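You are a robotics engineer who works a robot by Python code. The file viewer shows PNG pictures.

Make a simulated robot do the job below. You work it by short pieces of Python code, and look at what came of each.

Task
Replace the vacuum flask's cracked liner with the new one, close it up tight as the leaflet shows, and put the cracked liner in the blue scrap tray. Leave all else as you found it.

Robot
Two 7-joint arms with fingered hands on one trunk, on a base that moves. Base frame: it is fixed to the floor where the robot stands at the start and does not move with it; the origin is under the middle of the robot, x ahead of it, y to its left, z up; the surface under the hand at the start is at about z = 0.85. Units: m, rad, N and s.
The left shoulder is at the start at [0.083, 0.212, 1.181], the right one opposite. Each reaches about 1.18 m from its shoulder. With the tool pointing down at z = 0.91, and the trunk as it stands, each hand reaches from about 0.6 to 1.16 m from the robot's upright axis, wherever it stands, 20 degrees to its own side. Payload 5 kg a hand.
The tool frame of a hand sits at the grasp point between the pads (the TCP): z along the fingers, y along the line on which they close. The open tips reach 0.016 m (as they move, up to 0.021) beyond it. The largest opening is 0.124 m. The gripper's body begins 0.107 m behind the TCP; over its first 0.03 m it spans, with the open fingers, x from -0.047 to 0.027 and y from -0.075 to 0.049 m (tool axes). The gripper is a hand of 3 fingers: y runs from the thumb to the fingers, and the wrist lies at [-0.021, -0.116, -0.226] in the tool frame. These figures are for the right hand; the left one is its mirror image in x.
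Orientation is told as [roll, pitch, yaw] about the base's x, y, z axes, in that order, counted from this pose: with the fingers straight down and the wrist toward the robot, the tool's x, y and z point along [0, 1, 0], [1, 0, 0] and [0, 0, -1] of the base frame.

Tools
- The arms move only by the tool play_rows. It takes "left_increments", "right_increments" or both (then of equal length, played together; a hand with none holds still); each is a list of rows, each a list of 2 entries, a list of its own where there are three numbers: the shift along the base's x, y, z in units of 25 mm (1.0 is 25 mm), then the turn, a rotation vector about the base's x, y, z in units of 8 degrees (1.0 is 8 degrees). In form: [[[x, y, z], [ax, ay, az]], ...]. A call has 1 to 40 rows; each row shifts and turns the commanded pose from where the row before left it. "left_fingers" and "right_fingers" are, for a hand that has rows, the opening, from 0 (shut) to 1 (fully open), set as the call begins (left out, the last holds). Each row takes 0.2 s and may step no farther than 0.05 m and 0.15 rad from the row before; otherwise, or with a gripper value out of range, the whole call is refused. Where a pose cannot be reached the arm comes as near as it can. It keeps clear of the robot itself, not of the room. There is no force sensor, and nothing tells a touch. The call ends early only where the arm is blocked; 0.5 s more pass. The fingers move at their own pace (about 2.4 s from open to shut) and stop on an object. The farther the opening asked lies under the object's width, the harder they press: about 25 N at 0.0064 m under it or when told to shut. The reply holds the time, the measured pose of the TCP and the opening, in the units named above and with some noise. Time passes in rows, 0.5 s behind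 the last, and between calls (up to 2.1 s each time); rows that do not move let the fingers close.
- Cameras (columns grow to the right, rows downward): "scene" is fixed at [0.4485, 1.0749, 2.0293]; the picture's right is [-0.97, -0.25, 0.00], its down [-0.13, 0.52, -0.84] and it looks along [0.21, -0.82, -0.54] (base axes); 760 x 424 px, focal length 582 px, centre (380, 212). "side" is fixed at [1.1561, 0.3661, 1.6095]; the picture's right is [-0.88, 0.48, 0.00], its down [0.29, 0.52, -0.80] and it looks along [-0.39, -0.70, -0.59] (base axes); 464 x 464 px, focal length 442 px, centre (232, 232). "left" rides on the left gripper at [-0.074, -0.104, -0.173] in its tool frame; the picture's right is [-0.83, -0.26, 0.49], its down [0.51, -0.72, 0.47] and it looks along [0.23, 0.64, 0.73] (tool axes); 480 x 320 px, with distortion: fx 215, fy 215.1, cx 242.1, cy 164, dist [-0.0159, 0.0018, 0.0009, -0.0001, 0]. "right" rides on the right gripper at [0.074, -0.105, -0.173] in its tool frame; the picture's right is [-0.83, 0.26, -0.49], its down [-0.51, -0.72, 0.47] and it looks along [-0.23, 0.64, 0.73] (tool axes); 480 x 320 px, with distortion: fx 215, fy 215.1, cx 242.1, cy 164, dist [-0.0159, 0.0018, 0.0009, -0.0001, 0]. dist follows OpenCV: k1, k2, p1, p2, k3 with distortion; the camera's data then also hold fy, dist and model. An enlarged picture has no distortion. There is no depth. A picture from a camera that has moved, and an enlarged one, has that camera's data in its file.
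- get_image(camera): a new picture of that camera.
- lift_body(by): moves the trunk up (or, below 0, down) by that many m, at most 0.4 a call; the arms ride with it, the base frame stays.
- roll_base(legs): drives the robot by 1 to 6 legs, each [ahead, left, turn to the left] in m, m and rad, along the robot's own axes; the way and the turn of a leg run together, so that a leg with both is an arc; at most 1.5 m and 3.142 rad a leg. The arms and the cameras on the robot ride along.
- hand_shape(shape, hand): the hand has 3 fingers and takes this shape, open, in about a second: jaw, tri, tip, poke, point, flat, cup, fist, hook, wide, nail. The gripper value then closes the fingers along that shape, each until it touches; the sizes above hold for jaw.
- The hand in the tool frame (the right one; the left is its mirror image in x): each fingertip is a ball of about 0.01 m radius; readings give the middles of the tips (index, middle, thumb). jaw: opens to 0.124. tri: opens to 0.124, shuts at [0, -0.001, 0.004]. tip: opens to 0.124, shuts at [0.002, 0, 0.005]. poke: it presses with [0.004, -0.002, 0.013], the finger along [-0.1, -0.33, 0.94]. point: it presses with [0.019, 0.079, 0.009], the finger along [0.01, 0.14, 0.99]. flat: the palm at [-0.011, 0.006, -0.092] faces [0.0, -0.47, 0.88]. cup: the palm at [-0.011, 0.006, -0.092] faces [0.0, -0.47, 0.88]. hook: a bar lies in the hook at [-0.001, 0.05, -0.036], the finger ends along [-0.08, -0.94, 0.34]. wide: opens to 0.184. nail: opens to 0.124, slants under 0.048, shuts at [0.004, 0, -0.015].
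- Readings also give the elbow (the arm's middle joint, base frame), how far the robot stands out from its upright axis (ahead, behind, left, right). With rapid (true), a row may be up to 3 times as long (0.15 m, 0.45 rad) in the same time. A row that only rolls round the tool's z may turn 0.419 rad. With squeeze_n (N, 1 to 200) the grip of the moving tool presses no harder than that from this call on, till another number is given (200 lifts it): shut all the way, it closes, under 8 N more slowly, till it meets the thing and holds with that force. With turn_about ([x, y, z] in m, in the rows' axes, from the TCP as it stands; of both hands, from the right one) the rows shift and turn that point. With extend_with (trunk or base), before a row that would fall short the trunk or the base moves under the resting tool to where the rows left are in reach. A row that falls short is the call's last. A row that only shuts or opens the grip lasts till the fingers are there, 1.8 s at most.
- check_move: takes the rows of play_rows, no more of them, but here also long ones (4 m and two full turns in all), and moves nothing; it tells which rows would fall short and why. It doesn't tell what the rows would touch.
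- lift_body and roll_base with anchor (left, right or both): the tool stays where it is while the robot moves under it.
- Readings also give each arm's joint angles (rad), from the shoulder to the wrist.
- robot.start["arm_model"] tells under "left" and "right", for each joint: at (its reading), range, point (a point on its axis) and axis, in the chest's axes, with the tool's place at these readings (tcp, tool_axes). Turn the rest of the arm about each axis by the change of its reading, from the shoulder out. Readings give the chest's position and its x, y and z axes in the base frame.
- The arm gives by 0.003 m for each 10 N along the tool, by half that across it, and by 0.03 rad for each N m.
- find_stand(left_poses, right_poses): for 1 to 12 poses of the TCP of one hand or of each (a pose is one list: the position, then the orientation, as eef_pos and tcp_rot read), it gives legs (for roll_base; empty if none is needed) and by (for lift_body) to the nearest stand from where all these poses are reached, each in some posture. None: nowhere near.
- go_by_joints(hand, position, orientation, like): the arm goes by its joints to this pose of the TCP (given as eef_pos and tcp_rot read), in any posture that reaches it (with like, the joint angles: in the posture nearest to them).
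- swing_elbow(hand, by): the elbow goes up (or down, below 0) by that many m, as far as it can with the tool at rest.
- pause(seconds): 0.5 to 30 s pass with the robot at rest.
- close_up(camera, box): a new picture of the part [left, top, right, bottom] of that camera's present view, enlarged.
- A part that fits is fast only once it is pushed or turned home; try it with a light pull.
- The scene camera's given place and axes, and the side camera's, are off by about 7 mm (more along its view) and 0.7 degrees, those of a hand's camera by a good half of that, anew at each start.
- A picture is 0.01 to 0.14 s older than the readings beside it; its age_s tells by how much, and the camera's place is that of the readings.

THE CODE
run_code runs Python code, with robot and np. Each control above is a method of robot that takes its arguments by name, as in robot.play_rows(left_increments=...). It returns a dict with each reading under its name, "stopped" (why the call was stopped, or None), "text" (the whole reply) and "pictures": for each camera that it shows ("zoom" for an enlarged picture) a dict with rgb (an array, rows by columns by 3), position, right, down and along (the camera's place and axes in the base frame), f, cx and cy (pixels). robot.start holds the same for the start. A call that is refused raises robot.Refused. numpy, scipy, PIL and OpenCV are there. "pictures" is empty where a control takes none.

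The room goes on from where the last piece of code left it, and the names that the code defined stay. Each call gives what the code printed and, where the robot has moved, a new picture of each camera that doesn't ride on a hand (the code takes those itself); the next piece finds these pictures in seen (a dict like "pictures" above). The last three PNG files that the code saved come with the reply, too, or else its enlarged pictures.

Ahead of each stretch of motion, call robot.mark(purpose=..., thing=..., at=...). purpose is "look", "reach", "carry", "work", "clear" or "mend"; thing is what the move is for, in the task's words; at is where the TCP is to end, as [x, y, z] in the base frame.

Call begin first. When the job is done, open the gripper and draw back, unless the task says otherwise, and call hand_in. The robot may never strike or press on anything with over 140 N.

Request:
begin()

```text
The code runs in /workdir/runs/start0.
time: 0.0
left_eef_pos: [0.7863, 0.0953, 1.2038]
left_tcp_rot: [0.0, 0.0, 0.0]
left_opening: 0.1236
left_shape: jaw
left_fingertips: [[-0.0086, 0.0717, 0.0039], [0.0156, 0.0706, 0.0054], [0.0005, -0.0727, 0.0022]]
left_joint angles: [1.97, 0.499, -0.808, 1.752, 0.916, -1.927, 0.862]
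left_elbow: [0.5133, 0.4193, 1.1391]
right_eef_pos: [0.6068, -0.4, 1.2358]
right_tcp_rot: [0.001, 0.0, 0.001]
right_opening: 0.1236
right_shape: jaw
right_fingertips: [[0.0087, 0.0717, 0.0042], [-0.0165, 0.0719, 0.005], [0.0, -0.0719, 0.0025]]
right_joint angles: [0.529, 1.969, 0.426, 2.056, 1.733, -1.189, 0.663]
right_elbow: [0.1146, -0.6476, 1.3799]
trunk travel left (down, up): [-0.375, 0.188]
robot x, y, heading: [-0.0024, -0.0, 0.003]
stands out: [0.882, 0.278, 0.512, 0.741]
chest position: [0.066, -0.0001, 1.1914]
chest axes: [[0.8552, 0.0, -0.5184], [0.0, 1.0, 0.0], [0.5184, 0.0, 0.8552]]
at 0 s; pictures: scene, side
```

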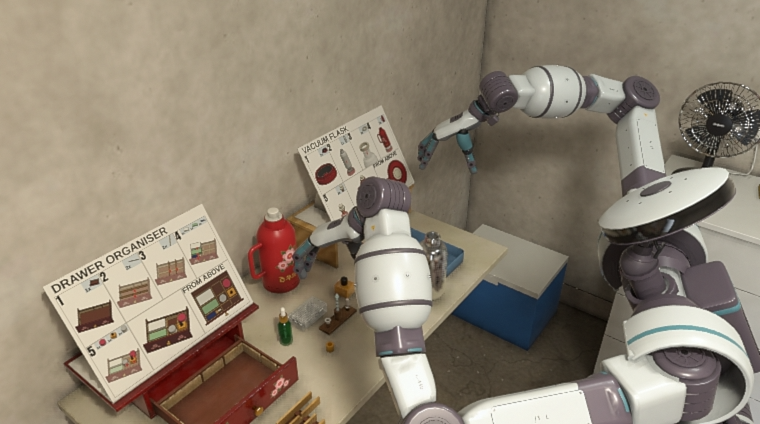

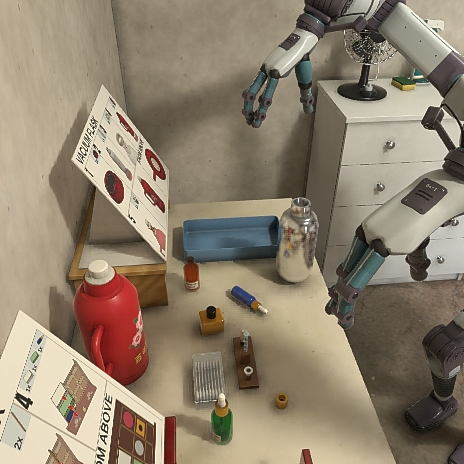

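```python
from PIL import Image
import cv2
def save(p,name):
    Image.fromarray(np.asarray(p['rgb']).astype(np.uint8)).save(name)
print(robot.start.keys())
print(robot.start['arm_model'])
L=robot.get_image(camera='left')
R=robot.get_image(camera='right')
print(L['text'])
print({k:v for k,v in L['pictures']['left'].items() if k!='rgb'})
save(L['pictures']['left'],'l.png');save(R['pictures']['right'],'r.png')
z=robot.close_up(camera='scene',box=[290,100,420,230])
save(z['pictures']['zoom'],'z.png')
print({k:v for k,v in z['pictures']['zoom'].items() if k!='rgb'}, z['pictures']['zoom']['rgb'].shape)
```

```text
dict_keys(['stopped', 'text', 'time', 'left_eef_pos', 'left_tcp_rot', 'left_opening', 'left_shape', 'left_fingertips', 'left_joint angles', 'left_elbow', 'right_eef_pos', 'right_tcp_rot', 'right_opening', 'right_shape', 'right_fingertips', 'right_joint angles', 'right_elbow', 'trunk travel left (down, up)', 'robot x, y, heading', 'stands out', 'chest position', 'chest axes', 'pictures', 'arm_model'])
{'left': {'at': [1.971, 0.49934, -0.80826, 1.75196, 0.91665, -1.92702, 0.86149], 'range': [[-1.15192, 2.96706], [-0.40143, 2.56563], [-2.56563, 2.56563], [0.03491, 2.51327], [-2.86234, 2.86234], [-2.00713, 2.00713], [-3.00197, 3.00197]], 'point': [[0.02, 0.1279, 0.0], [0.02, 0.2117, 0.0], [0.136, 0.2805, 0.0491], [0.4086, 0.418, 0.1913], [0.4238, 0.3304, 0.3068], [0.3947, 0.117, 0.5161], [0.4458, 0.117, 0.4957]], 'axis': [[0.0, -1.0, 0.0], [-0.3895, 0.0, 0.921], [-0.8085, -0.4789, -0.342], [0.5863, -0.6064, -0.5371], [0.0967, 0.7107, -0.6969], [-0.2815, -0.652, -0.704], [-0.9284, -0.0002, 0.3715]], 'slides': [False, False, False, False, False, False, False], 'tcp': [0.6106, 0.0957, 0.3832], 'tool_axes': [[-0.0005, 1.0, -0.0008], [0.8554, 0.0009, 0.5179], [0.5179, -0.0004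, -0.8554]]}, 'right': {'at': [0.52971, 1.9696, 0.42551, 2.05565, 1.73329, -1.18909, 0.66288], 'range': [[-1.15192, 2.96706], [-0.40143, 2.56563], [-2.56563, 2.56563], [0.03491, 2.51327], [-2.86234, 2.86234], [-2.00713, 2.00713], [-3.00197, 3.00197]], 'point': [[0.02, -0.128, 0.0], [0.02, -0.2117, 0.0], [-0.0082, -0.344, 0.0481], [-0.0525, -0.6468, 0.1886], [0.0383, -0.5927, 0.289], [0.2236, -0.4212, 0.4515], [0.2747, -0.4212, 0.4312]], 'axis': [[0.0, -1.0, 0.0], [-0.863, 0.0, -0.5052], [-0.1962, -0.9215, 0.3351], [-0.7803, 0.3537, 0.5158], [0.6169, 0.5713, 0.5414], [0.2281, -0.7881, 0.5717], [0.9288, 0.0001, -0.3705]], 'slides': [False, False, False, False, False, False, False], 'tcp': [0.4396, -0.3998, 0.3188], 'tool_axes': [[-0.0002, 1.0, -0.0001], [0.8549, 0.0002, 0.5188], [0.5188, 0.0, -0.8549]]}}
taken
{'position': array([0.681 , 0.0212, 1.3746]), 'right': array([-0.2614, -0.8309, -0.4912]), 'down': array([-0.7225,  0.5059, -0.4712]), 'along': array([ 0.6401,  0.2318, -0.7325]), 'f': 215.0, 'cx': 242.1, 'cy': 164.0, 'fy': 215.1, 'dist': array([-0.0159,  0.0018,  0.0009, -0.0001,  0.    ]), 'model': 'radial', 'age_s': 0.084}
{'position': array([0.4485, 1.0749, 2.0293]), 'right': array([-0.969 , -0.2471,  0.    ]), 'down': array([-0.1327,  0.5204, -0.8435]), 'along': array([ 0.2084, -0.8174, -0.5371]), 'f': 1899.7, 'cx': 461.5, 'cy': 365.3, 'age_s': 0.097} (424, 760, 3)
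at 0 s; pictures: l.png, r.png, z.png
```

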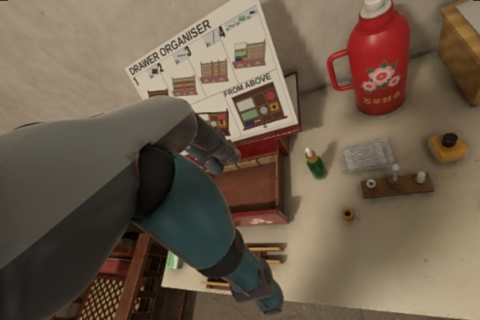

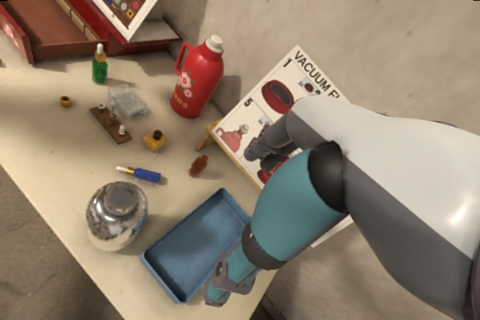

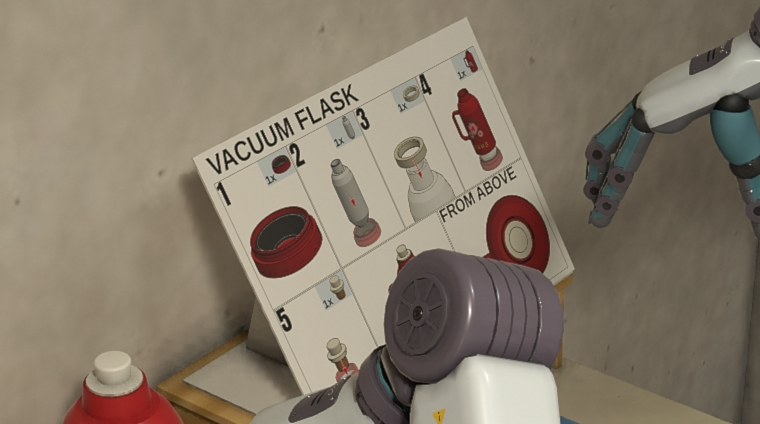

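```python
z=robot.close_up(camera='scene',box=[300,125,375,200]);save(z['pictures']['zoom'],'z1.png')
z=robot.close_up(camera='scene',box=[340,108,415,183]);save(z['pictures']['zoom'],'z2.png')
z=robot.close_up(camera='side',box=[60,80,240,265]);save(z['pictures']['zoom'],'z3.png')
```

```text
at 0 s; pictures: z1.png, z2.png, z3.png
```

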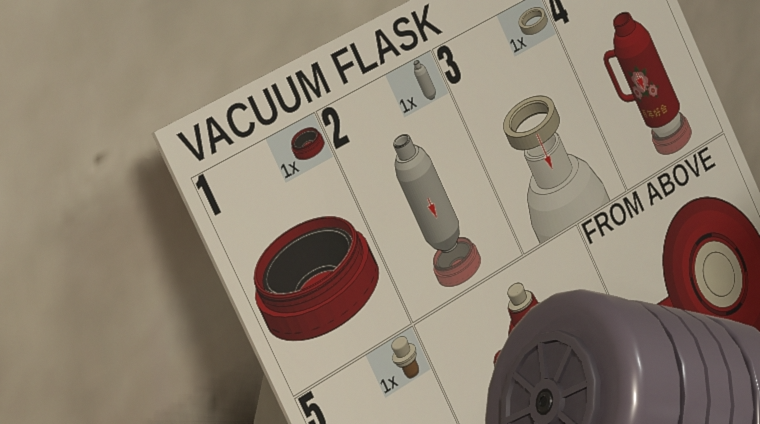

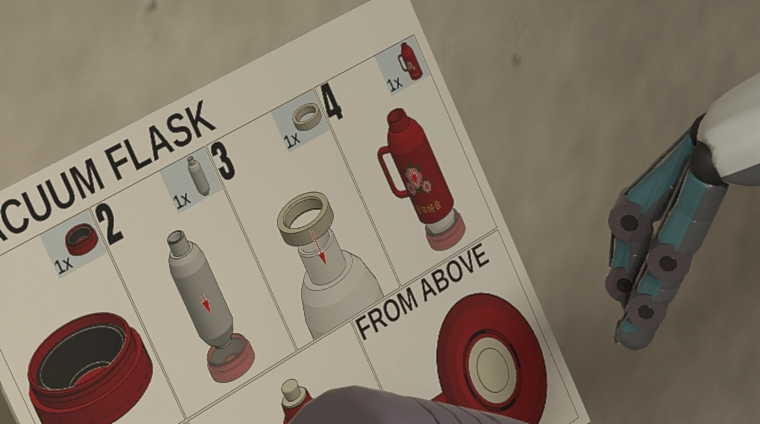

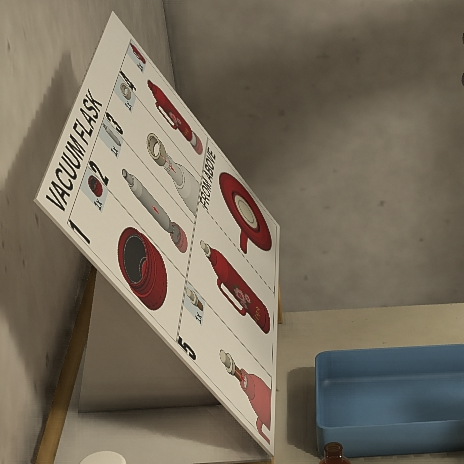

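```python
z=robot.close_up(camera='scene',box=[230,200,330,300]);save(z['pictures']['zoom'],'z1.png'); zA=z['pictures']['zoom']
z=robot.close_up(camera='side',box=[40,250,180,390]);save(z['pictures']['zoom'],'z2.png'); zB=z['pictures']['zoom']
z=robot.close_up(camera='side',box=[240,185,350,295]);save(z['pictures']['zoom'],'z3.png'); zC=z['pictures']['zoom']
```

```text
at 0 s; pictures: z1.png, z2.png, z3.png
```

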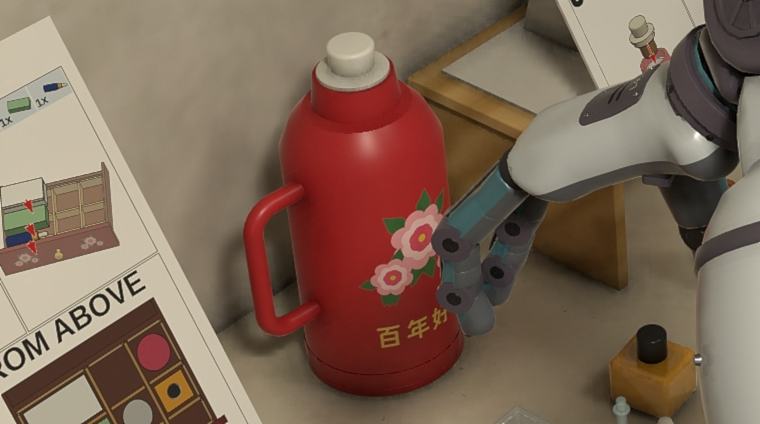

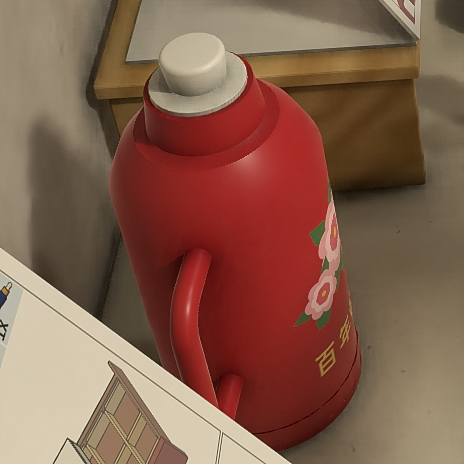

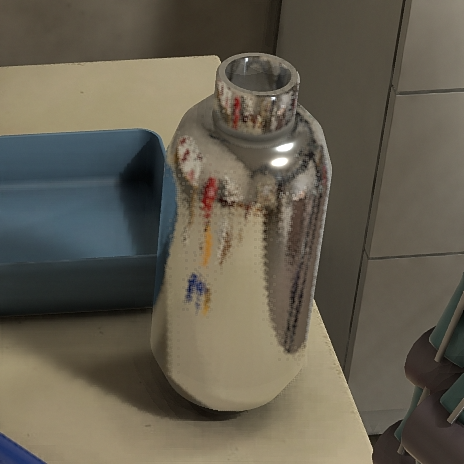

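```python
def zoom(cam,box,name=None):
    z=robot.close_up(camera=cam,box=box)['pictures']['zoom']
    if name: save(z,name)
    return z
z=zoom('side',[90,150,175,235],'z1.png')
z=zoom('side',[110,185,190,265],'z2.png')
z=zoom('scene',[310,150,350,190],'z3.png')
```

```text
at 0 s; pictures: z1.png, z2.png, z3.png
```

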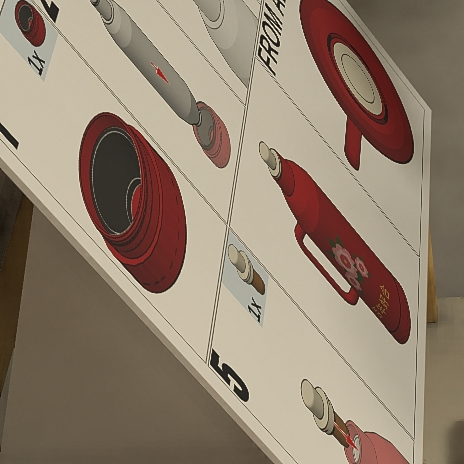

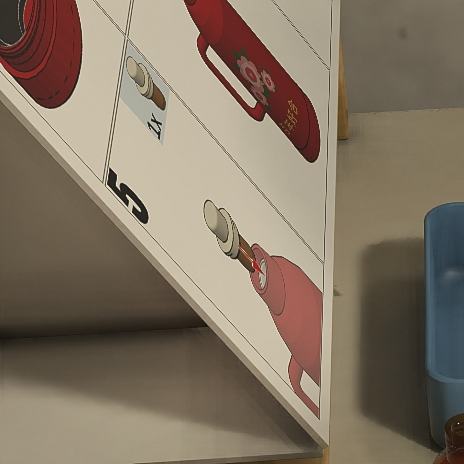

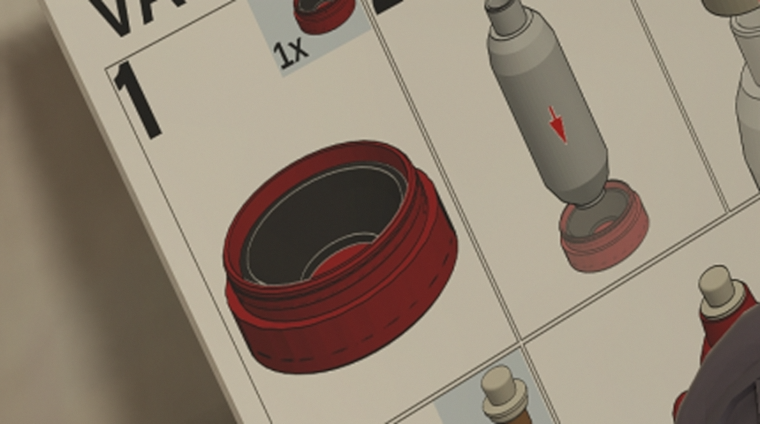

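```python
zL=zoom('left',[310,0,450,125],'z1.png')
zR=zoom('right',[150,20,260,130],'z2.png')
zR2=zoom('right',[60,160,270,320],'z3.png')
```

```text
at 0 s; pictures: z1.png, z2.png, z3.png
```

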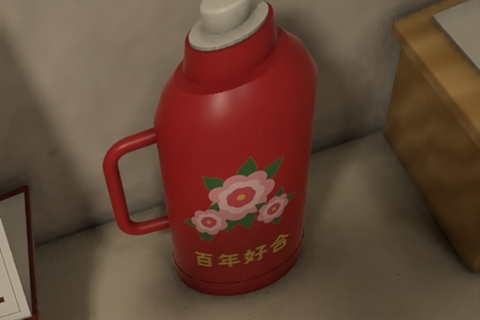

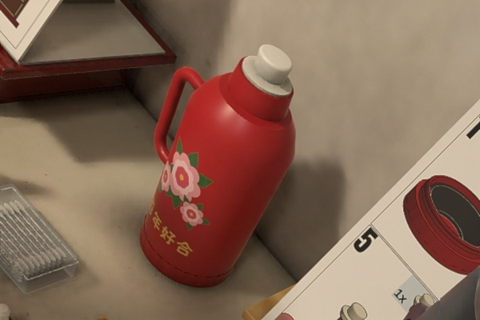

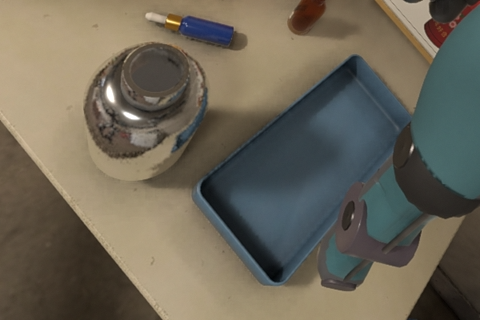

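```python
def ray(p,u,v):
    if 'dist' in p and p.get('dist') is not None:
        K=np.array([[p['f'],0,p['cx']],[0,p.get('fy',p['f']),p['cy']],[0,0,1.]])
        x,y=cv2.undistortPoints(np.array([[[u,v]]],float),K,np.array(p['dist'],float)).ravel()
    else:
        x=(u-p['cx'])/p['f'];y=(v-p['cy'])/p['f']
    d=np.array(p['along'])+x*np.array(p['right'])+y*np.array(p['down'])
    return np.array(p['position'],float),d/np.linalg.norm(d)
def proj(p,X):
    X=np.atleast_2d(X)-np.array(p['position'])
    c=np.stack([X@np.array(p['right']),X@np.array(p['down']),X@np.array(p['along'])],1)
    if 'dist' in p and p.get('dist') is not None:
        K=np.array([[p['f'],0,p['cx']],[0,p.get('fy',p['f']),p['cy']],[0,0,1.]])
        return cv2.projectPoints(c.reshape(-1,1,3),np.zeros(3),np.zeros(3),K,np.array(p['dist'],float))[0].reshape(-1,2)
    return np.stack([p['cx']+p['f']*c[:,0]/c[:,2],p['cy']+p['f']*c[:,1]/c[:,2]],1)
def onz(p,u,v,z):
    o,d=ray(p,u,v);return o+d*(z-o[2])/d[2]
def tri(*obs):
    A=np.zeros((3,3));b=np.zeros(3);rs=[]
    for p,u,v in obs:
        o,d=ray(p,u,v);M=np.eye(3)-np.outer(d,d);A+=M;b+=M@o;rs.append((o,M))
    X=np.linalg.solve(A,b)
    return X,[round(float(np.linalg.norm(M@(X-o))),4) for o,M in rs]
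np.set_printoptions(precision=4,suppress=True,linewidth=150)
S0=robot.start['pictures']['scene'];D0=robot.start['pictures']['side'];L0=L['pictures']['left'];R0=R['pictures']['right']
print('stopper top',tri((zA,351,44),(zB,193,53),(zR,274,57)))
print('flower',tri((zA,421,237),(zL,241,198),(zR,184,182)))
print('flower2',tri((zA,393,276),(zL,208,223),(zB,321,297)))
print('liner top',tri((zC,258,74),(zR2,156,70),(S0,434,236)))
print('small brown',tri((S0,331,346),(D0,282,399),(L0,348,213),(R0,65,99)))
print('green top',tri((S0,282,310),(D0,221,395),(L0,308,150),(R0,100,44)))
print('black cap',tri((S0,343,278),(D0,211,309),(L0,450,137),(R0,157,133)))
```

```text
stopper top (array([ 1.0896, -0.2319,  1.123 ]), [0.0118, 0.0082, 0.0071])
flower (array([ 1.0457, -0.2157,  0.976 ]), [0.0123, 0.01, 0.0069])
flower2 (array([ 1.0558, -0.1937,  0.9599]), [0.0143, 0.0093, 0.0061])
liner top (array([ 0.6274, -0.2777,  1.0831]), [0.0013, 0.0082, 0.008])
small brown (array([ 0.8483, -0.0011,  0.8742]), [0.0119, 0.0034, 0.0102, 0.0049])
green top (array([0.9764, 0.0007, 0.9766]), [0.0151, 0.0073, 0.0116, 0.0042])
black cap (array([ 0.8788, -0.2309,  0.9168]), [0.0173, 0.0028, 0.0102, 0.0087])
at 0 s; pictures: none, as the robot has not moved
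```

```python
def ortho(p,z=0.85,x0=0.45,x1=1.3,y0=-0.75,y1=0.4,s=700):
    H=int((x1-x0)*s);W=int((y1-y0)*s)
    xs=x1-np.arange(H)/s; ys=y1-np.arange(W)/s
    X,Y=np.meshgrid(xs,ys,indexing='ij')
    P=np.stack([X.ravel(),Y.ravel(),np.full(X.size,z)],1)
    uv=proj(p,P).reshape(H,W,2).astype(np.float32)
    im=cv2.remap(np.asarray(p['rgb']).astype(np.uint8),uv[...,0],uv[...,1],cv2.INTER_CUBIC)
    im=np.ascontiguousarray(im)
    for x in np.arange(np.ceil(x0*10)/10,x1,0.1):
        r=int((x1-x)*s);cv2.line(im,(0,r),(W,r),(255,255,0),1);cv2.putText(im,'%.1f'%x,(2,r-2),0,0.4,(255,255,0))
    for y in np.arange(np.ceil(y0*10)/10,y1,0.1):
        c=int((y1-y)*s);cv2.line(im,(c,0),(c,H),(255,255,0),1);cv2.putText(im,'%.1f'%y,(c+2,12),0,0.4,(255,255,0))
    return im
Image.fromarray(ortho(D0)).save('o1.png');Image.fromarray(ortho(R0)).save('o2.png');Image.fromarray(ortho(L0)).save('o3.png')
```

```text
at 0 s; pictures: o1.png, o2.png, o3.png
```

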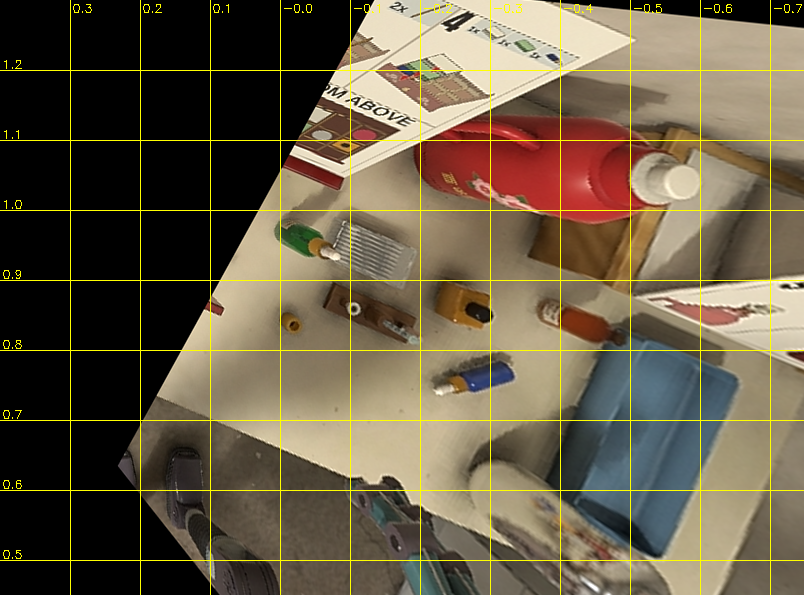

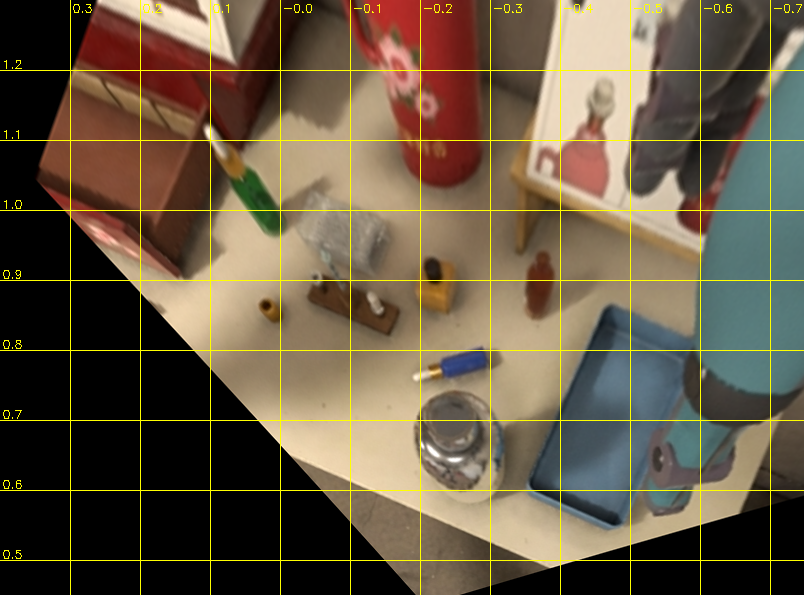

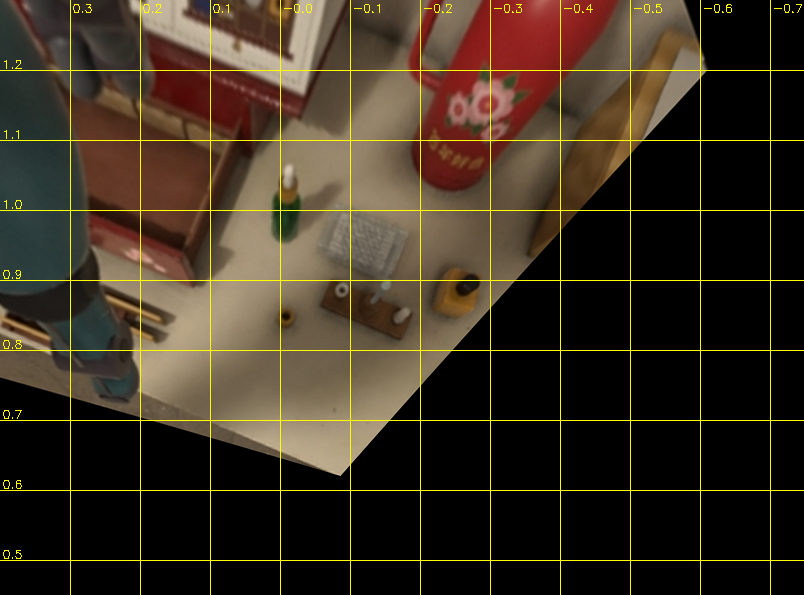

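```python
zS1=zoom('scene',[262,270,382,360],'z1.png')
zD1=zoom('side',[170,280,310,420],'z2.png')
zL1=zoom('left',[295,115,475,235],'z3.png')
```

```text
at 0 s; pictures: z1.png, z2.png, z3.png
```

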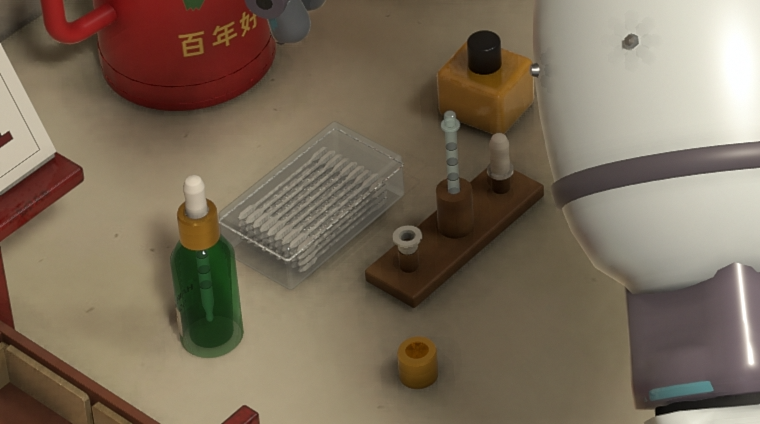

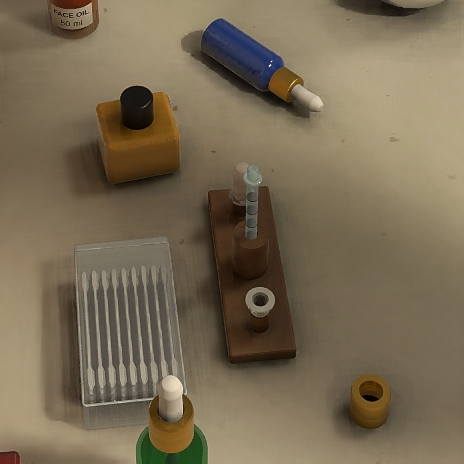

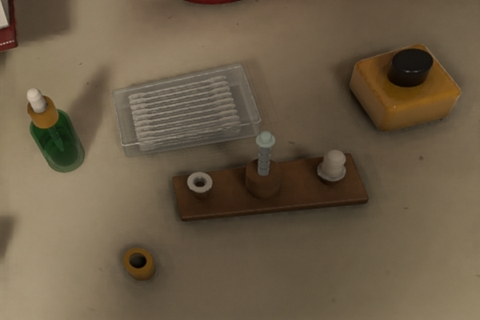

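```python
zR1=zoom('right',[30,40,240,190],'z1.png')
zS2=zoom('scene',[400,205,520,305],'z2.png')
zD2=zoom('side',[160,180,330,350],'z3.png')
```

```text
at 0 s; pictures: z1.png, z2.png, z3.png
```

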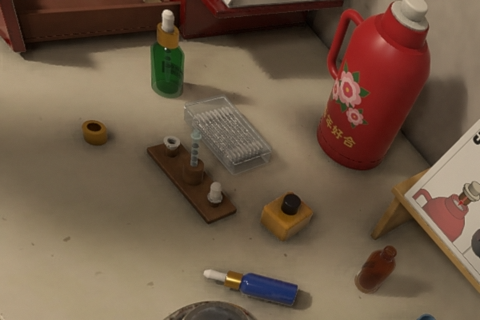

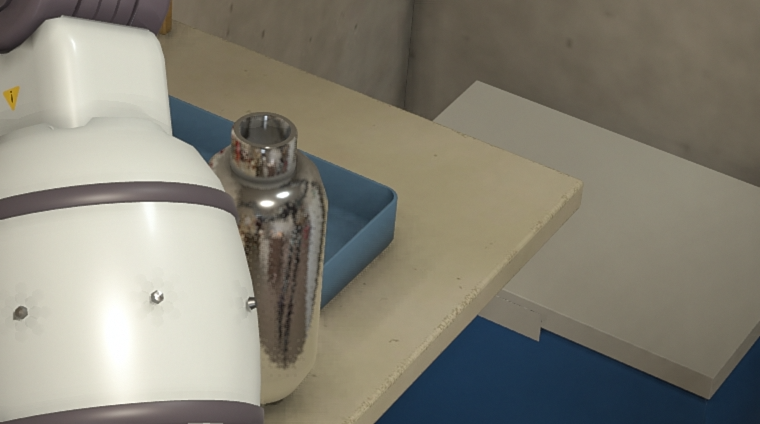

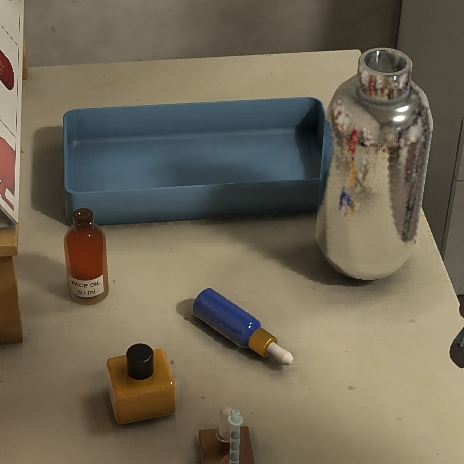

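```python
from scipy.optimize import least_squares
from scipy.spatial.transform import Rotation as Rot
for p,n in [(zA,'scene'),(zS1,'scene'),(zS2,'scene'),(S0,'scene'),(zB,'side'),(zC,'side'),(zD1,'side'),(zD2,'side'),(D0,'side'),(zL,'left'),(zL1,'left'),(L0,'left'),(zR,'right'),(zR1,'right'),(zR2,'right'),(R0,'right')]: p['cam']=n
CAL={n:np.zeros(6) for n in ['scene','side','left','right']}
def cal(p,c=None):
    c=CAL[p['cam']] if c is None else c
    M=np.stack([p['right'],p['down'],p['along']],1).astype(float)
    U,_,Vt=np.linalg.svd(M);M=U@Vt
    q=dict(p);q['position']=np.array(p['position'])+M@c[:3]
    M2=M@Rot.from_rotvec(c[3:]).as_matrix()
    q['right'],q['down'],q['along']=M2[:,0],M2[:,1],M2[:,2]
    return q
OBS={
'collar':[(zS1,418,349),(zD1,371,389),(zL1,138,259),(zR1,94,127)],
'wring':[(zS1,407,235),(zD1,260,299),(zL1,199,181),(zR1,172,142)],
'bcap':[(zS1,484,39),(zD1,136,95),(zL1,413,60),(zR1,293,199)],
'gtip':[(zS1,194,184),(zD1,171,385),(zL1,34,96),(zR1,168,16)],
'ptop':[(zS1,450,118),(zD1,253,174),(zL1,265,138),(zR1,197,135)],
'wA':[(zS1,414,297),(zD1,296,350),(zL1,181,216),(zR1,147,150)],
'wB':[(zS1,366,273),(zD1,228,354),(zL1,173,178)],
'wC':[(zS1,543,184),(zD1,267,187),(zL1,368,199),(zR1,208,221)],
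'stop0':[(zA,351,44),(zB,193,53),(zR,274,57)],
'fl1':[(zA,421,237),(zL,241,198),(zR,184,182)],
'fl2':[(zA,393,276),(zL,208,223),(zB,321,297)],
'liner0':[(zC,258,74),(zR2,156,70),(zS2,264,127)],
'tcorner':[(zS2,583,180),(zD2,359,50)],
'btip':[(zD1,316,103),(zR1,208,273)],
'oil':[(zD2,83,213),(zR1,390,251)],
}
PTS={}
def bundle(verbose=True):
    names=list(OBS);cams=list(CAL)
    x0=np.concatenate([CAL[c] for c in cams]+[tri(*[(cal(p),u,v) for p,u,v in OBS[n]])[0] for n in names])
    def res(x,det=False):
        C={c:x[6*i:6*i+6] for i,c in enumerate(cams)};r=[];D={}
        cache={}
        for j,n in enumerate(names):
            X=x[24+3*j:27+3*j];D[n]=[]
            for p,u,v in OBS[n]:
                if id(p) not in cache: cache[id(p)]=cal(p,C[p['cam']])
                q=cache[id(p)]
                e=(proj(q,X)[0]-[u,v]);dist=np.linalg.norm(X-q['position'])
                sig=np.hypot(1.0,(0.0007 if p['cam'] in('left','right') else 0.0003)*p['f']/dist)
                r+=list(e/sig);D[n].append(np.round(e,1).tolist())
        for c in cams:
            s=[.005,.005,.008,.009,.009,.009] if c in('scene','side') else [.003,.003,.004,.005,.005,.005]
            r+=list(C[c]/s)
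        return D if det else np.array(r)
    s=least_squares(res,x0,loss='soft_l1',f_scale=2)
    for i,c in enumerate(cams):CAL[c]=s.x[6*i:6*i+6]
    D=res(s.x,True)
    for j,n in enumerate(names):
        PTS[n]=s.x[24+3*j:27+3*j]
        if verbose:print(n,PTS[n],D[n])
    print(CAL,'cost',s.cost)
bundle()
```

```text
collar [ 0.8437 -0.0023  0.8715] [[-0.3, -0.9], [0.0, 0.3], [-0.6, 0.9], [-0.1, 1.1]]
wring [ 0.8734 -0.0759  0.8856] [[0.2, -0.4], [-0.3, 0.2], [-0.1, 0.7], [-0.2, 0.0]]
bcap [ 0.8728 -0.235   0.9099] [[0.1, -1.2], [0.5, 0.7], [-0.6, -0.4], [-0.2, 1.6]]
gtip [ 0.9706 -0.0017  0.9702] [[0.8, -0.5], [-0.1, 0.8], [-0.2, -0.9], [-0.3, 0.2]]
ptop [ 0.8564 -0.1156  0.9461] [[0.5, 0.7], [-0.8, -0.7], [-0.5, -0.2], [-0.6, -0.2]]
wA [ 0.8628 -0.0517  0.8598] [[-0.4, 0.4], [-0.7, -0.7], [0.2, 1.8], [-0.0, -0.7]]
wB [ 0.8982 -0.0684  0.8569] [[0.1, -1.4], [0.9, 2.3], [1.3, -0.8]]
wC [ 0.8145 -0.164   0.8607] [[0.3, 0.4], [0.1, -0.7], [-1.0, -0.3], [0.4, 0.5]]
stop0 [ 1.0808 -0.2377  1.1175] [[-0.4, 0.0], [0.4, 0.0], [0.6, 0.1]]
fl1 [ 1.0333 -0.2152  0.9779] [[-0.3, 0.5], [1.1, -0.2], [-0.1, -0.8]]
fl2 [ 1.0488 -0.1941  0.9555] [[-1.5, 1.6], [0.5, -0.1], [0.2, -1.4]]
liner0 [ 0.6195 -0.2804  1.079 ] [[-0.5, -0.6], [0.1, -1.0], [0.7, 1.0]]
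tcorner [ 0.4016 -0.5929  0.8523] [[-0.0, 0.1], [-0.0, -0.1]]
btip [ 0.7506 -0.2051  0.8681] [[0.1, 0.0], [0.1, -0.0]]
oil [ 0.8563 -0.3722  0.9462] [[0.3, 0.2], [0.5, -0.2]]
{'scene': array([ 0.0054, -0.0001,  0.0096, -0.0046,  0.0089,  0.0031]), 'side': array([-0.0008,  0.0026, -0.0073,  0.0006,  0.0045,  0.0019]), 'left': array([-0.0024,  0.0005,  0.0013,  0.0023, -0.003 ,  0.0065]), 'right': array([ 0.0018,  0.0009,  0.    , -0.0033,  0.0023, -0.0066])} cost 21.653695558521882
at 0 s; pictures: none, as the robot has not moved
```

```python
def Z(cam,box,name=None):
    z=robot.close_up(camera=cam,box=box)['pictures']['zoom'];z['cam']=cam
    if name: save(z,name)
    return z
def circ(c,r,z,n=90):
    t=np.linspace(0,2*np.pi,n);return np.stack([c[0]+r*np.cos(t),c[1]+r*np.sin(t),np.full(n,z)],1)
def overlay(p,curves,name=None,sc=1,col=(0,255,0),dots=True):
    im=np.asarray(p['rgb']).astype(np.uint8)
    im=cv2.resize(im,None,fx=sc,fy=sc,interpolation=cv2.INTER_CUBIC) if sc!=1 else im.copy()
    q=cal(p)
    for C in curves:
        uv=(proj(q,C)+0.5)*sc-0.5
        for a in uv:
            if np.all(np.abs(a)<5000): cv2.circle(im,(int(round(a[0])),int(round(a[1]))),0 if len(uv)>3 else 2,col,-1)
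    if name: Image.fromarray(im).save(name)
    return im
def axis_hit(p,u,v,c):
    # closest approach (horizontal) of ray to a vertical axis: signed radius, height
    o,d=ray(cal(p),u,v);h=d[:2]/np.linalg.norm(d[:2]);t=(np.array(c[:2])-o[:2])@h/np.linalg.norm(d[:2]);X=o+t*d
    return float((X[:2]-c[:2])@np.array([h[1],-h[0]])),X[2]
def cyl_hit(p,u,v,c,r):
    o,d=ray(cal(p),u,v);a=d[:2]@d[:2];b=2*d[:2]@(o[:2]-c[:2]);cc=(o[:2]-c[:2])@(o[:2]-c[:2])-r*r
    t=(-b-np.sqrt(max(b*b-4*a*cc,0)))/(2*a);return o+t*d
F0=PTS['stop0'][:2].copy()
t1=Z('scene',[245,203,302,238],'z1.png')
t2=Z('scene',[245,258,312,298],'z2.png')
t3=Z('side',[68,255,138,325],'z3.png')
```

```text
at 0 s; pictures: z1.png, z2.png, z3.png
```

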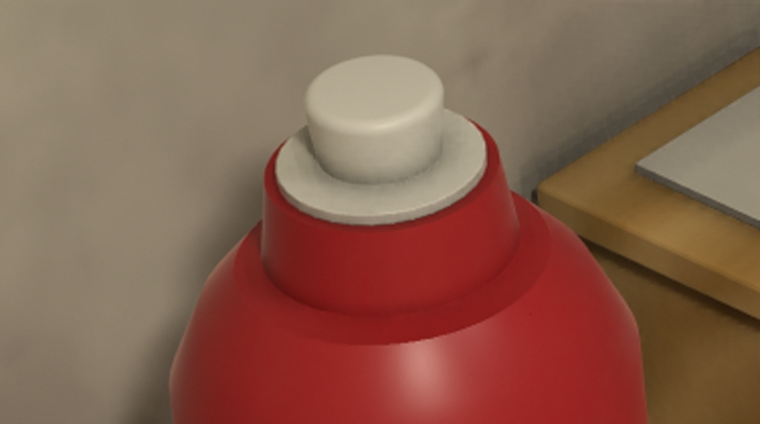

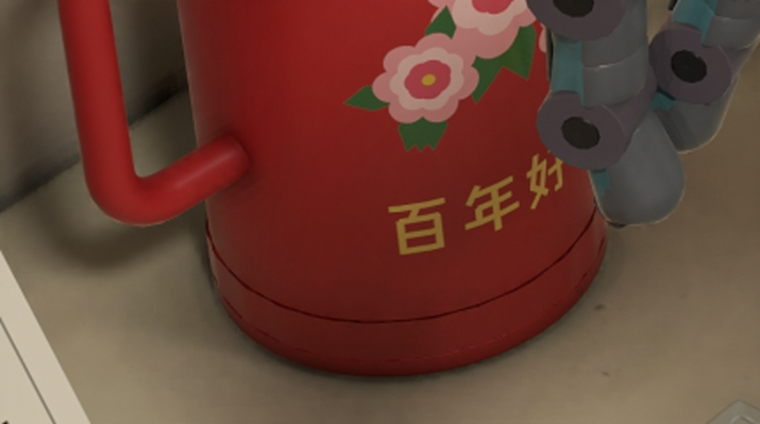

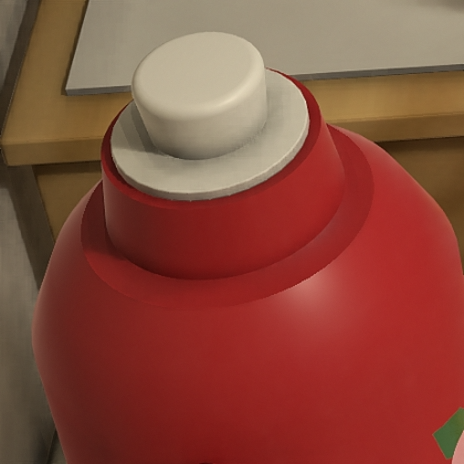

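```python
def fitcirc(obs,c0,r0,z0,fixc=False,fixz=False,fixr=False):
    def un(x): return (c0[:2] if fixc else x[:2]),(r0 if fixr else x[2]),(z0 if fixz else x[3])
    def res(x):
        c,r,z=un(x);o=[]
        for p,pts in obs:
            q=cal(p);uv=proj(q,circ(c,r,z,2000))
            for a in pts:
                dd=np.linalg.norm(uv-a,axis=1);i=int(np.clip(dd.argmin(),1,1998));t=uv[i+1]-uv[i-1];t/=np.linalg.norm(t)
                o.append(((a-uv[i])@np.array([-t[1],t[0]]))*np.linalg.norm(np.r_[c,z]-q['position'])/p['f']*1000)
        return np.r_[o,1e-3*(x-np.r_[c0[:2],r0,z0])]
    s=least_squares(res,np.r_[c0[:2],r0,z0],x_scale=0.001,diff_step=None)
    c,r,z=un(s.x);return np.round(c,4),round(r,4),round(z,4),np.round(np.abs(s.fun).max(),2)
print('flange',fitcirc([(t1,[(277,165),(300,200),(370,215),(440,200),(487,150),(470,120),(295,132)]),(t3,[(111,140),(130,177),(190,194),(260,174),(308,115),(290,82)])],F0,.025,1.1))
print('neck bottom',fitcirc([(t1,[(263,260),(300,302),(385,318),(470,295),(517,240)]),(t3,[(107,235),(150,272),(200,279),(280,258),(343,195)])],F0,.03,1.07))
print('seam',fitcirc([(t2,[(208,235),(240,283),(300,312),(380,321),(470,310),(550,270),(594,215)]),(zB,[(275,431),(320,409),(350,380)]),(zL,[(176,262),(195,279),(235,286),(280,272),(301,246)])],F0,.053,.872))
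print('neck top',fitcirc([(t1,[(265,175),(300,215),(375,227),(450,207),(500,155)]),(t3,[(102,155),(130,189),(190,204),(270,178),(321,115)])],F0,.03,1.1,fixc=True))
print('knob',axis_hit(t1,306,105,F0),axis_hit(t1,444,95,F0),axis_hit(t3,132,90,F0),axis_hit(t3,265,65,F0))
print('body',[np.round(axis_hit(p,u,v,F0),4) for p,u,v in [(t1,171,375),(t1,638,330),(t2,180,20),(t2,205,200),(t2,607,240),(t2,210,260),(t3,33,340),(zB,111,185),(zB,323,135),(zB,361,370)]])
print('base bottom',[cyl_hit(t2,400,376,F0,r) for r in(.051,.053)],cyl_hit(t2,380,321,F0,.054),cyl_hit(t2,390,362,F0,.054))
print('handle lo',tri((cal(t2),122,200),(cal(zL),127,224),(cal(zR),163,155)))
print('handle hi',tri((cal(zA),256,217),(cal(zL),111,157),(cal(zB),183,305),(cal(zR),181,74)))
print('handle root',cyl_hit(t2,235,158,F0,.054),cyl_hit(zB,231,380,F0,.054),cyl_hit(zB,200,256,F0,.054))
N0=PTS['liner0'][:2].copy()
print('liner',[np.round(axis_hit(p,u,v,N0),4) for p,u,v in [(zC,217,75),(zC,300,78),(zC,215,115),(zC,296,120),(zC,170,165),(zC,331,180),(zC,151,335),(zC,312,320),(zS2,231,130),(zS2,297,130),(zS2,327,210),(zS2,320,350)]])
```

```text
flange (array([ 1.0816, -0.2394]), np.float64(0.0249), np.float64(1.0973), np.float64(0.55))
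neck bottom (array([ 1.0819, -0.2399]), np.float64(0.0307), np.float64(1.0719), np.float64(0.96))
seam (array([ 1.0801, -0.2399]), np.float64(0.0579), np.float64(0.8714), np.float64(3.38))
neck top (array([ 1.0808, -0.2377]), np.float64(0.0279), np.float64(1.0976), np.float64(1.52))
knob (-0.016409603499995356, np.float64(1.1153410999308575)) (0.016039440665808955, np.float64(1.1138359755674818)) (-0.017417416156807464, np.float64(1.117688454794295)) (0.015780586319855655, np.float64(1.1155058296721814))
body [array([-0.0561,  1.0441]), array([0.0565, 1.0412]), array([-0.0566,  0.9487]), array([-0.0565,  0.8829]), array([0.0578, 0.8483]), array([-0.0575,  0.8606]), array([-0.0571,  1.0467]), array([-0.056 ,  1.0473]), array([0.0569, 1.0439]), array([0.0552, 0.838 ])]
base bottom [array([ 1.0647, -0.1894,  0.8477]), array([ 1.0638, -0.1875,  0.8494])] [ 1.067  -0.1855  0.871 ] [ 1.0656 -0.1859  0.8556]
handle lo (array([ 1.1318, -0.1614,  0.9203]), [0.002, 0.0065, 0.0057])
handle hi (array([ 1.1231, -0.1555,  1.0239]), [0.0019, 0.002, 0.0058, 0.0033])
handle root [ 1.109  -0.1917  0.9176] [ 1.1077 -0.1909  0.9208] [ 1.1071 -0.1906  1.0244]
liner [array([-0.0211,  1.0759]), array([0.0223, 1.0792]), array([-0.0201,  1.0504]), array([0.023 , 1.0526]), array([-0.042 ,  1.0155]), array([0.0458, 1.0172]), array([-0.0451,  0.8919]), array([0.0465, 0.9178]), array([-0.0223,  1.0759]), array([0.0215, 1.0794]), array([0.0455, 1.0159]), array([0.0485, 0.8932])]
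at 0 s; pictures: none, as the robot has not moved
```

```python
h1=Z('side',[225,0,365,140],'z1.png')
h2=Z('side',[310,170,464,335],'z2.png')
h3=Z('scene',[400,70,540,180],'z3.png')
print(robot.start['text'][:300])
help(robot.play_rows)
```

```text
time: 0.0
left_eef_pos: [0.7863, 0.0953, 1.2038]
left_tcp_rot: [0.0, 0.0, 0.0]
left_opening: 0.1236
left_shape: jaw
left_fingertips: [[-0.0086, 0.0717, 0.0039], [0.0156, 0.0706, 0.0054], [0.0005, -0.0727, 0.0022]]
left_joint angles: [1.97, 0.499, -0.808, 1.752, 0.916, -1.927, 0.862]
left_elbow: [0.5
Help on function call in module __main__:

call(**given)
at 0 s; pictures: z1.png, z2.png, z3.png
```

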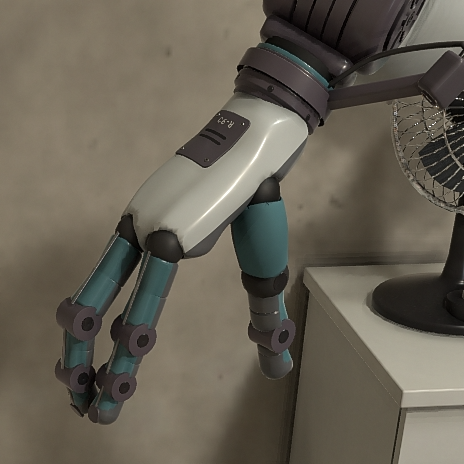

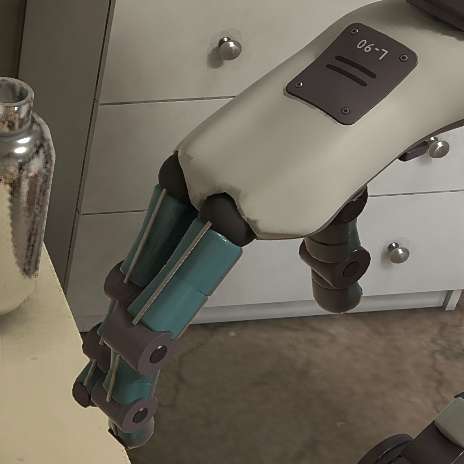

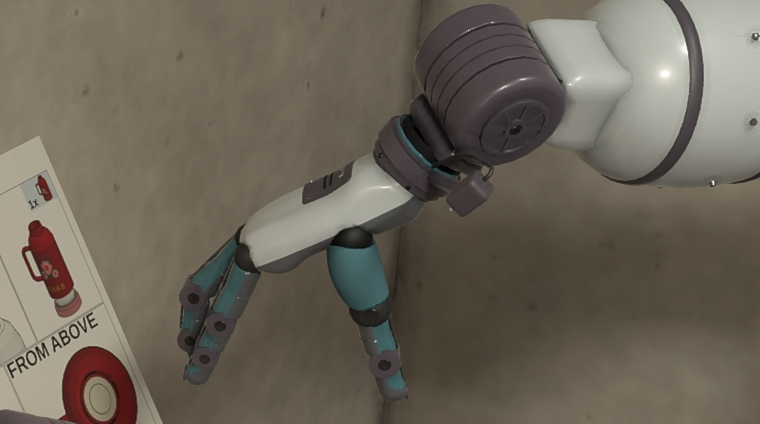

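```python
R00=np.array([[0,1,0],[1,0,0],[0,0,-1.]]).T
def rpy2R(r): return Rot.from_euler('xyz',r).as_matrix()@R00
def R2rpy(M): return Rot.from_matrix(M@R00.T).as_euler('xyz')
st=robot.start
def pose(s,h): return np.array(s[h+'_eef_pos'],float),rpy2R(s[h+'_tcp_rot'])
P,M=pose(st,'right')
for n,a,b in [('iK',(163,243),(247,256)),('iP',(141,341),(221,326)),('iD',(124,386),(205,359)),('iT',(106,409),(195,372)),('mK',(128,228),(243,238)),('mP',(88,323),(194,298)),('mD',(82,380),(190,341)),('tB',(262,193),(352,243)),('tM',(265,281),(370,312)),('tI',(281,338),(385,365)),('tT',(276,363),(396,388))]:
    X,e=tri((cal(h1),*a),(cal(h3),*b));print(n,M.T@(X-P),e)
AM=st['arm_model']
def FK(h,q,chest=None,full=False):
    m=AM[h];T=np.eye(4);pts=[];axs=[]
    for i in range(7):
        a=np.array(m['axis'][i]);a=a/np.linalg.norm(a);p=np.array(m['point'][i])
        pts.append(T[:3,:3]@p+T[:3,3]);axs.append(T[:3,:3]@a)
        Rr=Rot.from_rotvec(a*(q[i]-m['at'][i])).as_matrix();E=np.eye(4);E[:3,:3]=Rr;E[:3,3]=p-Rr@p;T=T@E
    cp,cR=chest if chest is not None else CH
    p=cp+cR@(T[:3,:3]@np.array(m['tcp'])+T[:3,3]);Rm=cR@T[:3,:3]@np.array(m['tool_axes']).T
    if full: return p,Rm,np.array([cp+cR@x for x in pts]),np.array([cR@a for a in axs])
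    return p,Rm
def chest(s): return np.array(s['chest position'],float),np.array(s['chest axes'],float).T
CH=chest(st)
for h in('left','right'):
    p,Rm,pts,ax=FK(h,st[h+'_joint angles'],full=True);print(p,R2rpy(Rm));print(pts);print('in tool',(pts[5:]-p)@Rm,ax[6]@Rm)
```

```text
iK [ 0.0192  0.0354 -0.1021] [0.0013, 0.0013]
iP [ 0.0227  0.0507 -0.0456] [0.0005, 0.0005]
iD [ 0.0219  0.0613 -0.0174] [0.001, 0.001]
iT [ 0.0142  0.0694 -0.0012] [0.0007, 0.0007]
mK [-0.0084  0.0429 -0.1041] [0.0025, 0.0025]
mP [-0.0014  0.0752 -0.0537] [0.0007, 0.0007]
mD [-0.004   0.0771 -0.0163] [0.0002, 0.0002]
tB [ 0.0189 -0.0376 -0.1212] [0.0022, 0.0022]
tM [ 0.009  -0.0539 -0.0629] [0.0005, 0.0005]
tI [ 0.0135 -0.0684 -0.0239] [0.0002, 0.0002]
tT [ 0.0007 -0.0772 -0.0001] [0.0007, 0.0007]
[0.7869 0.0954 1.2021] [-0.0008  0.0009  0.0014]
[[0.0831 0.1278 1.181 ]
 [0.0831 0.2116 1.181 ]
 [0.2078 0.2804 1.1628]
 [0.5146 0.4178 1.1427]
 [0.5876 0.3302 1.2336]
 [0.6713 0.1168 1.4277]
 [0.7044 0.1168 1.3837]]
in tool [[ 0.0213 -0.1158 -0.2255]
 [ 0.0213 -0.0827 -0.1816]] [-0.     -0.6018 -0.7987]
[ 0.6072 -0.3998  1.2358] [ 0.0004 -0.0004  0.0006]
[[ 0.0831 -0.1281  1.181 ]
 [ 0.0831 -0.2118  1.181 ]
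 [ 0.084  -0.3441  1.2367]
 [ 0.119  -0.647   1.3796]
 [ 0.2487 -0.5929  1.4184]
 [ 0.4913 -0.4213  1.4613]
 [ 0.5245 -0.4212  1.4174]]
in tool [[-0.0214 -0.1158 -0.2255]
 [-0.0214 -0.0827 -0.1817]] [-0.      0.6019  0.7987]
at 0 s; pictures: none, as the robot has not moved
```

```python
robot.mark(purpose='reach',thing='flask stopper',at=[0.72,-0.02,1.11])
s=robot.hand_shape(shape='tip',hand='left');print(s['text'])
h4=Z('side',[310,170,464,335],'z1.png')
h5=Z('scene',[280,190,400,290],'z2.png')
def G(cam,name=None):
    z=robot.get_image(camera=cam)['pictures'][cam];z['cam']=cam
    if name: save(z,name)
    return z
g=G('left','z3.png')
```

```text
time: 0.9
left_eef_pos: [0.7863, 0.0953, 1.2039]
left_tcp_rot: [0.0, 0.0, 0.001]
left_opening: 0.119
left_shape: tip
left_fingertips: [[-0.0009, 0.066, 0.0037], [0.0134, -0.0033, -0.0514], [0.0005, -0.0727, 0.0022]]
left_joint angles: [1.97, 0.499, -0.808, 1.752, 0.916, -1.927, 0.862]
left_elbow: [0.5133, 0.4193, 1.1391]
right_eef_pos: [0.6068, -0.4, 1.2358]
right_tcp_rot: [0.001, 0.0, 0.001]
right_opening: 0.1238
right_shape: jaw
right_fingertips: [[0.0087, 0.0717, 0.0042], [-0.0165, 0.0719, 0.005], [0.0, -0.0719, 0.0025]]
right_joint angles: [0.529, 1.969, 0.426, 2.056, 1.733, -1.189, 0.663]
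right_elbow: [0.1146, -0.6476, 1.3799]
trunk travel left (down, up): [-0.375, 0.188]
robot x, y, heading: [-0.0024, -0.0, 0.003]
stands out: [0.866, 0.278, 0.512, 0.741]
chest position: [0.066, -0.0001, 1.1914]
chest axes: [[0.8552, 0.0, -0.5183], [0.0, 1.0, 0.0], [0.5183, 0.0, 0.8552]]
at 1 s; pictures: scene, side, z1.png, z2.png, z3.png
```

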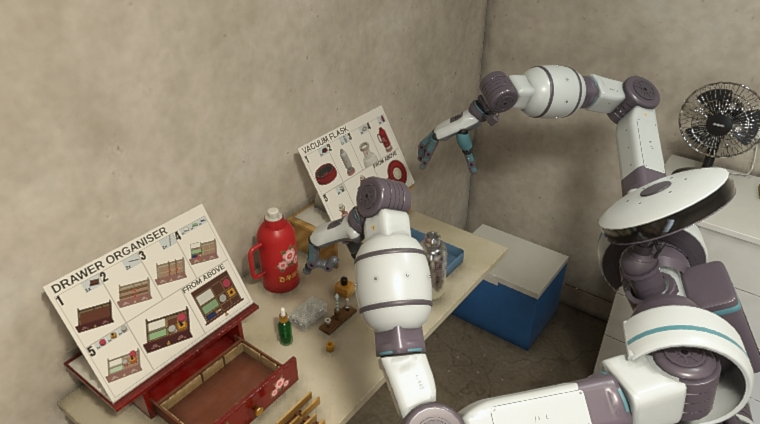

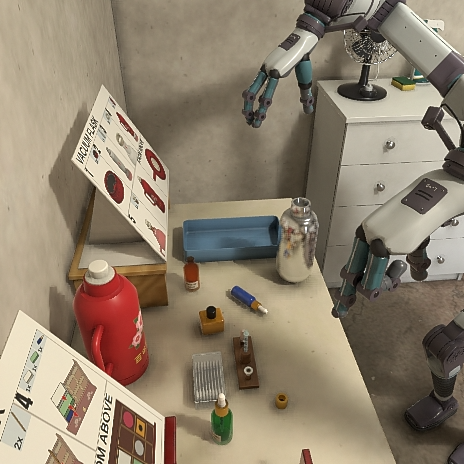

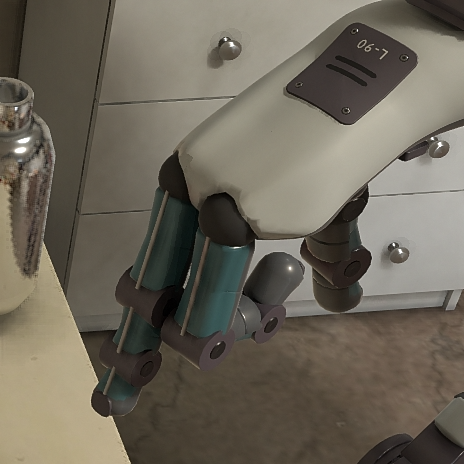

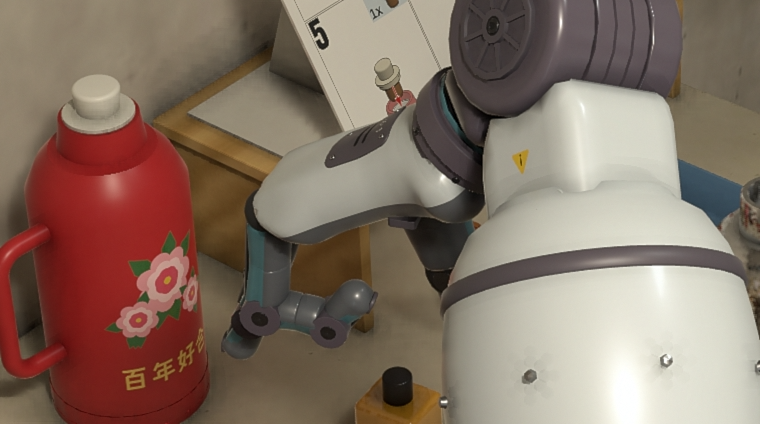

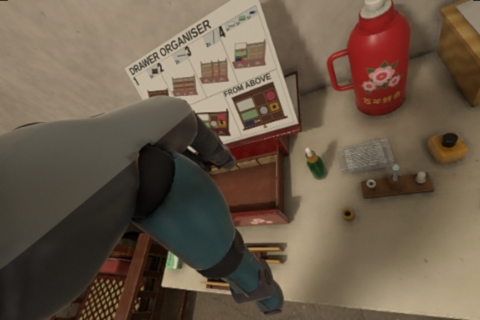

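```python
k1=Z('side',[170,195,300,275],'z1.png')
k2=Z('side',[55,140,185,320],'z2.png')
k3=Z('right',[170,30,320,200],'z3.png')
```

```text
at 1 s; pictures: z1.png, z2.png, z3.png
```

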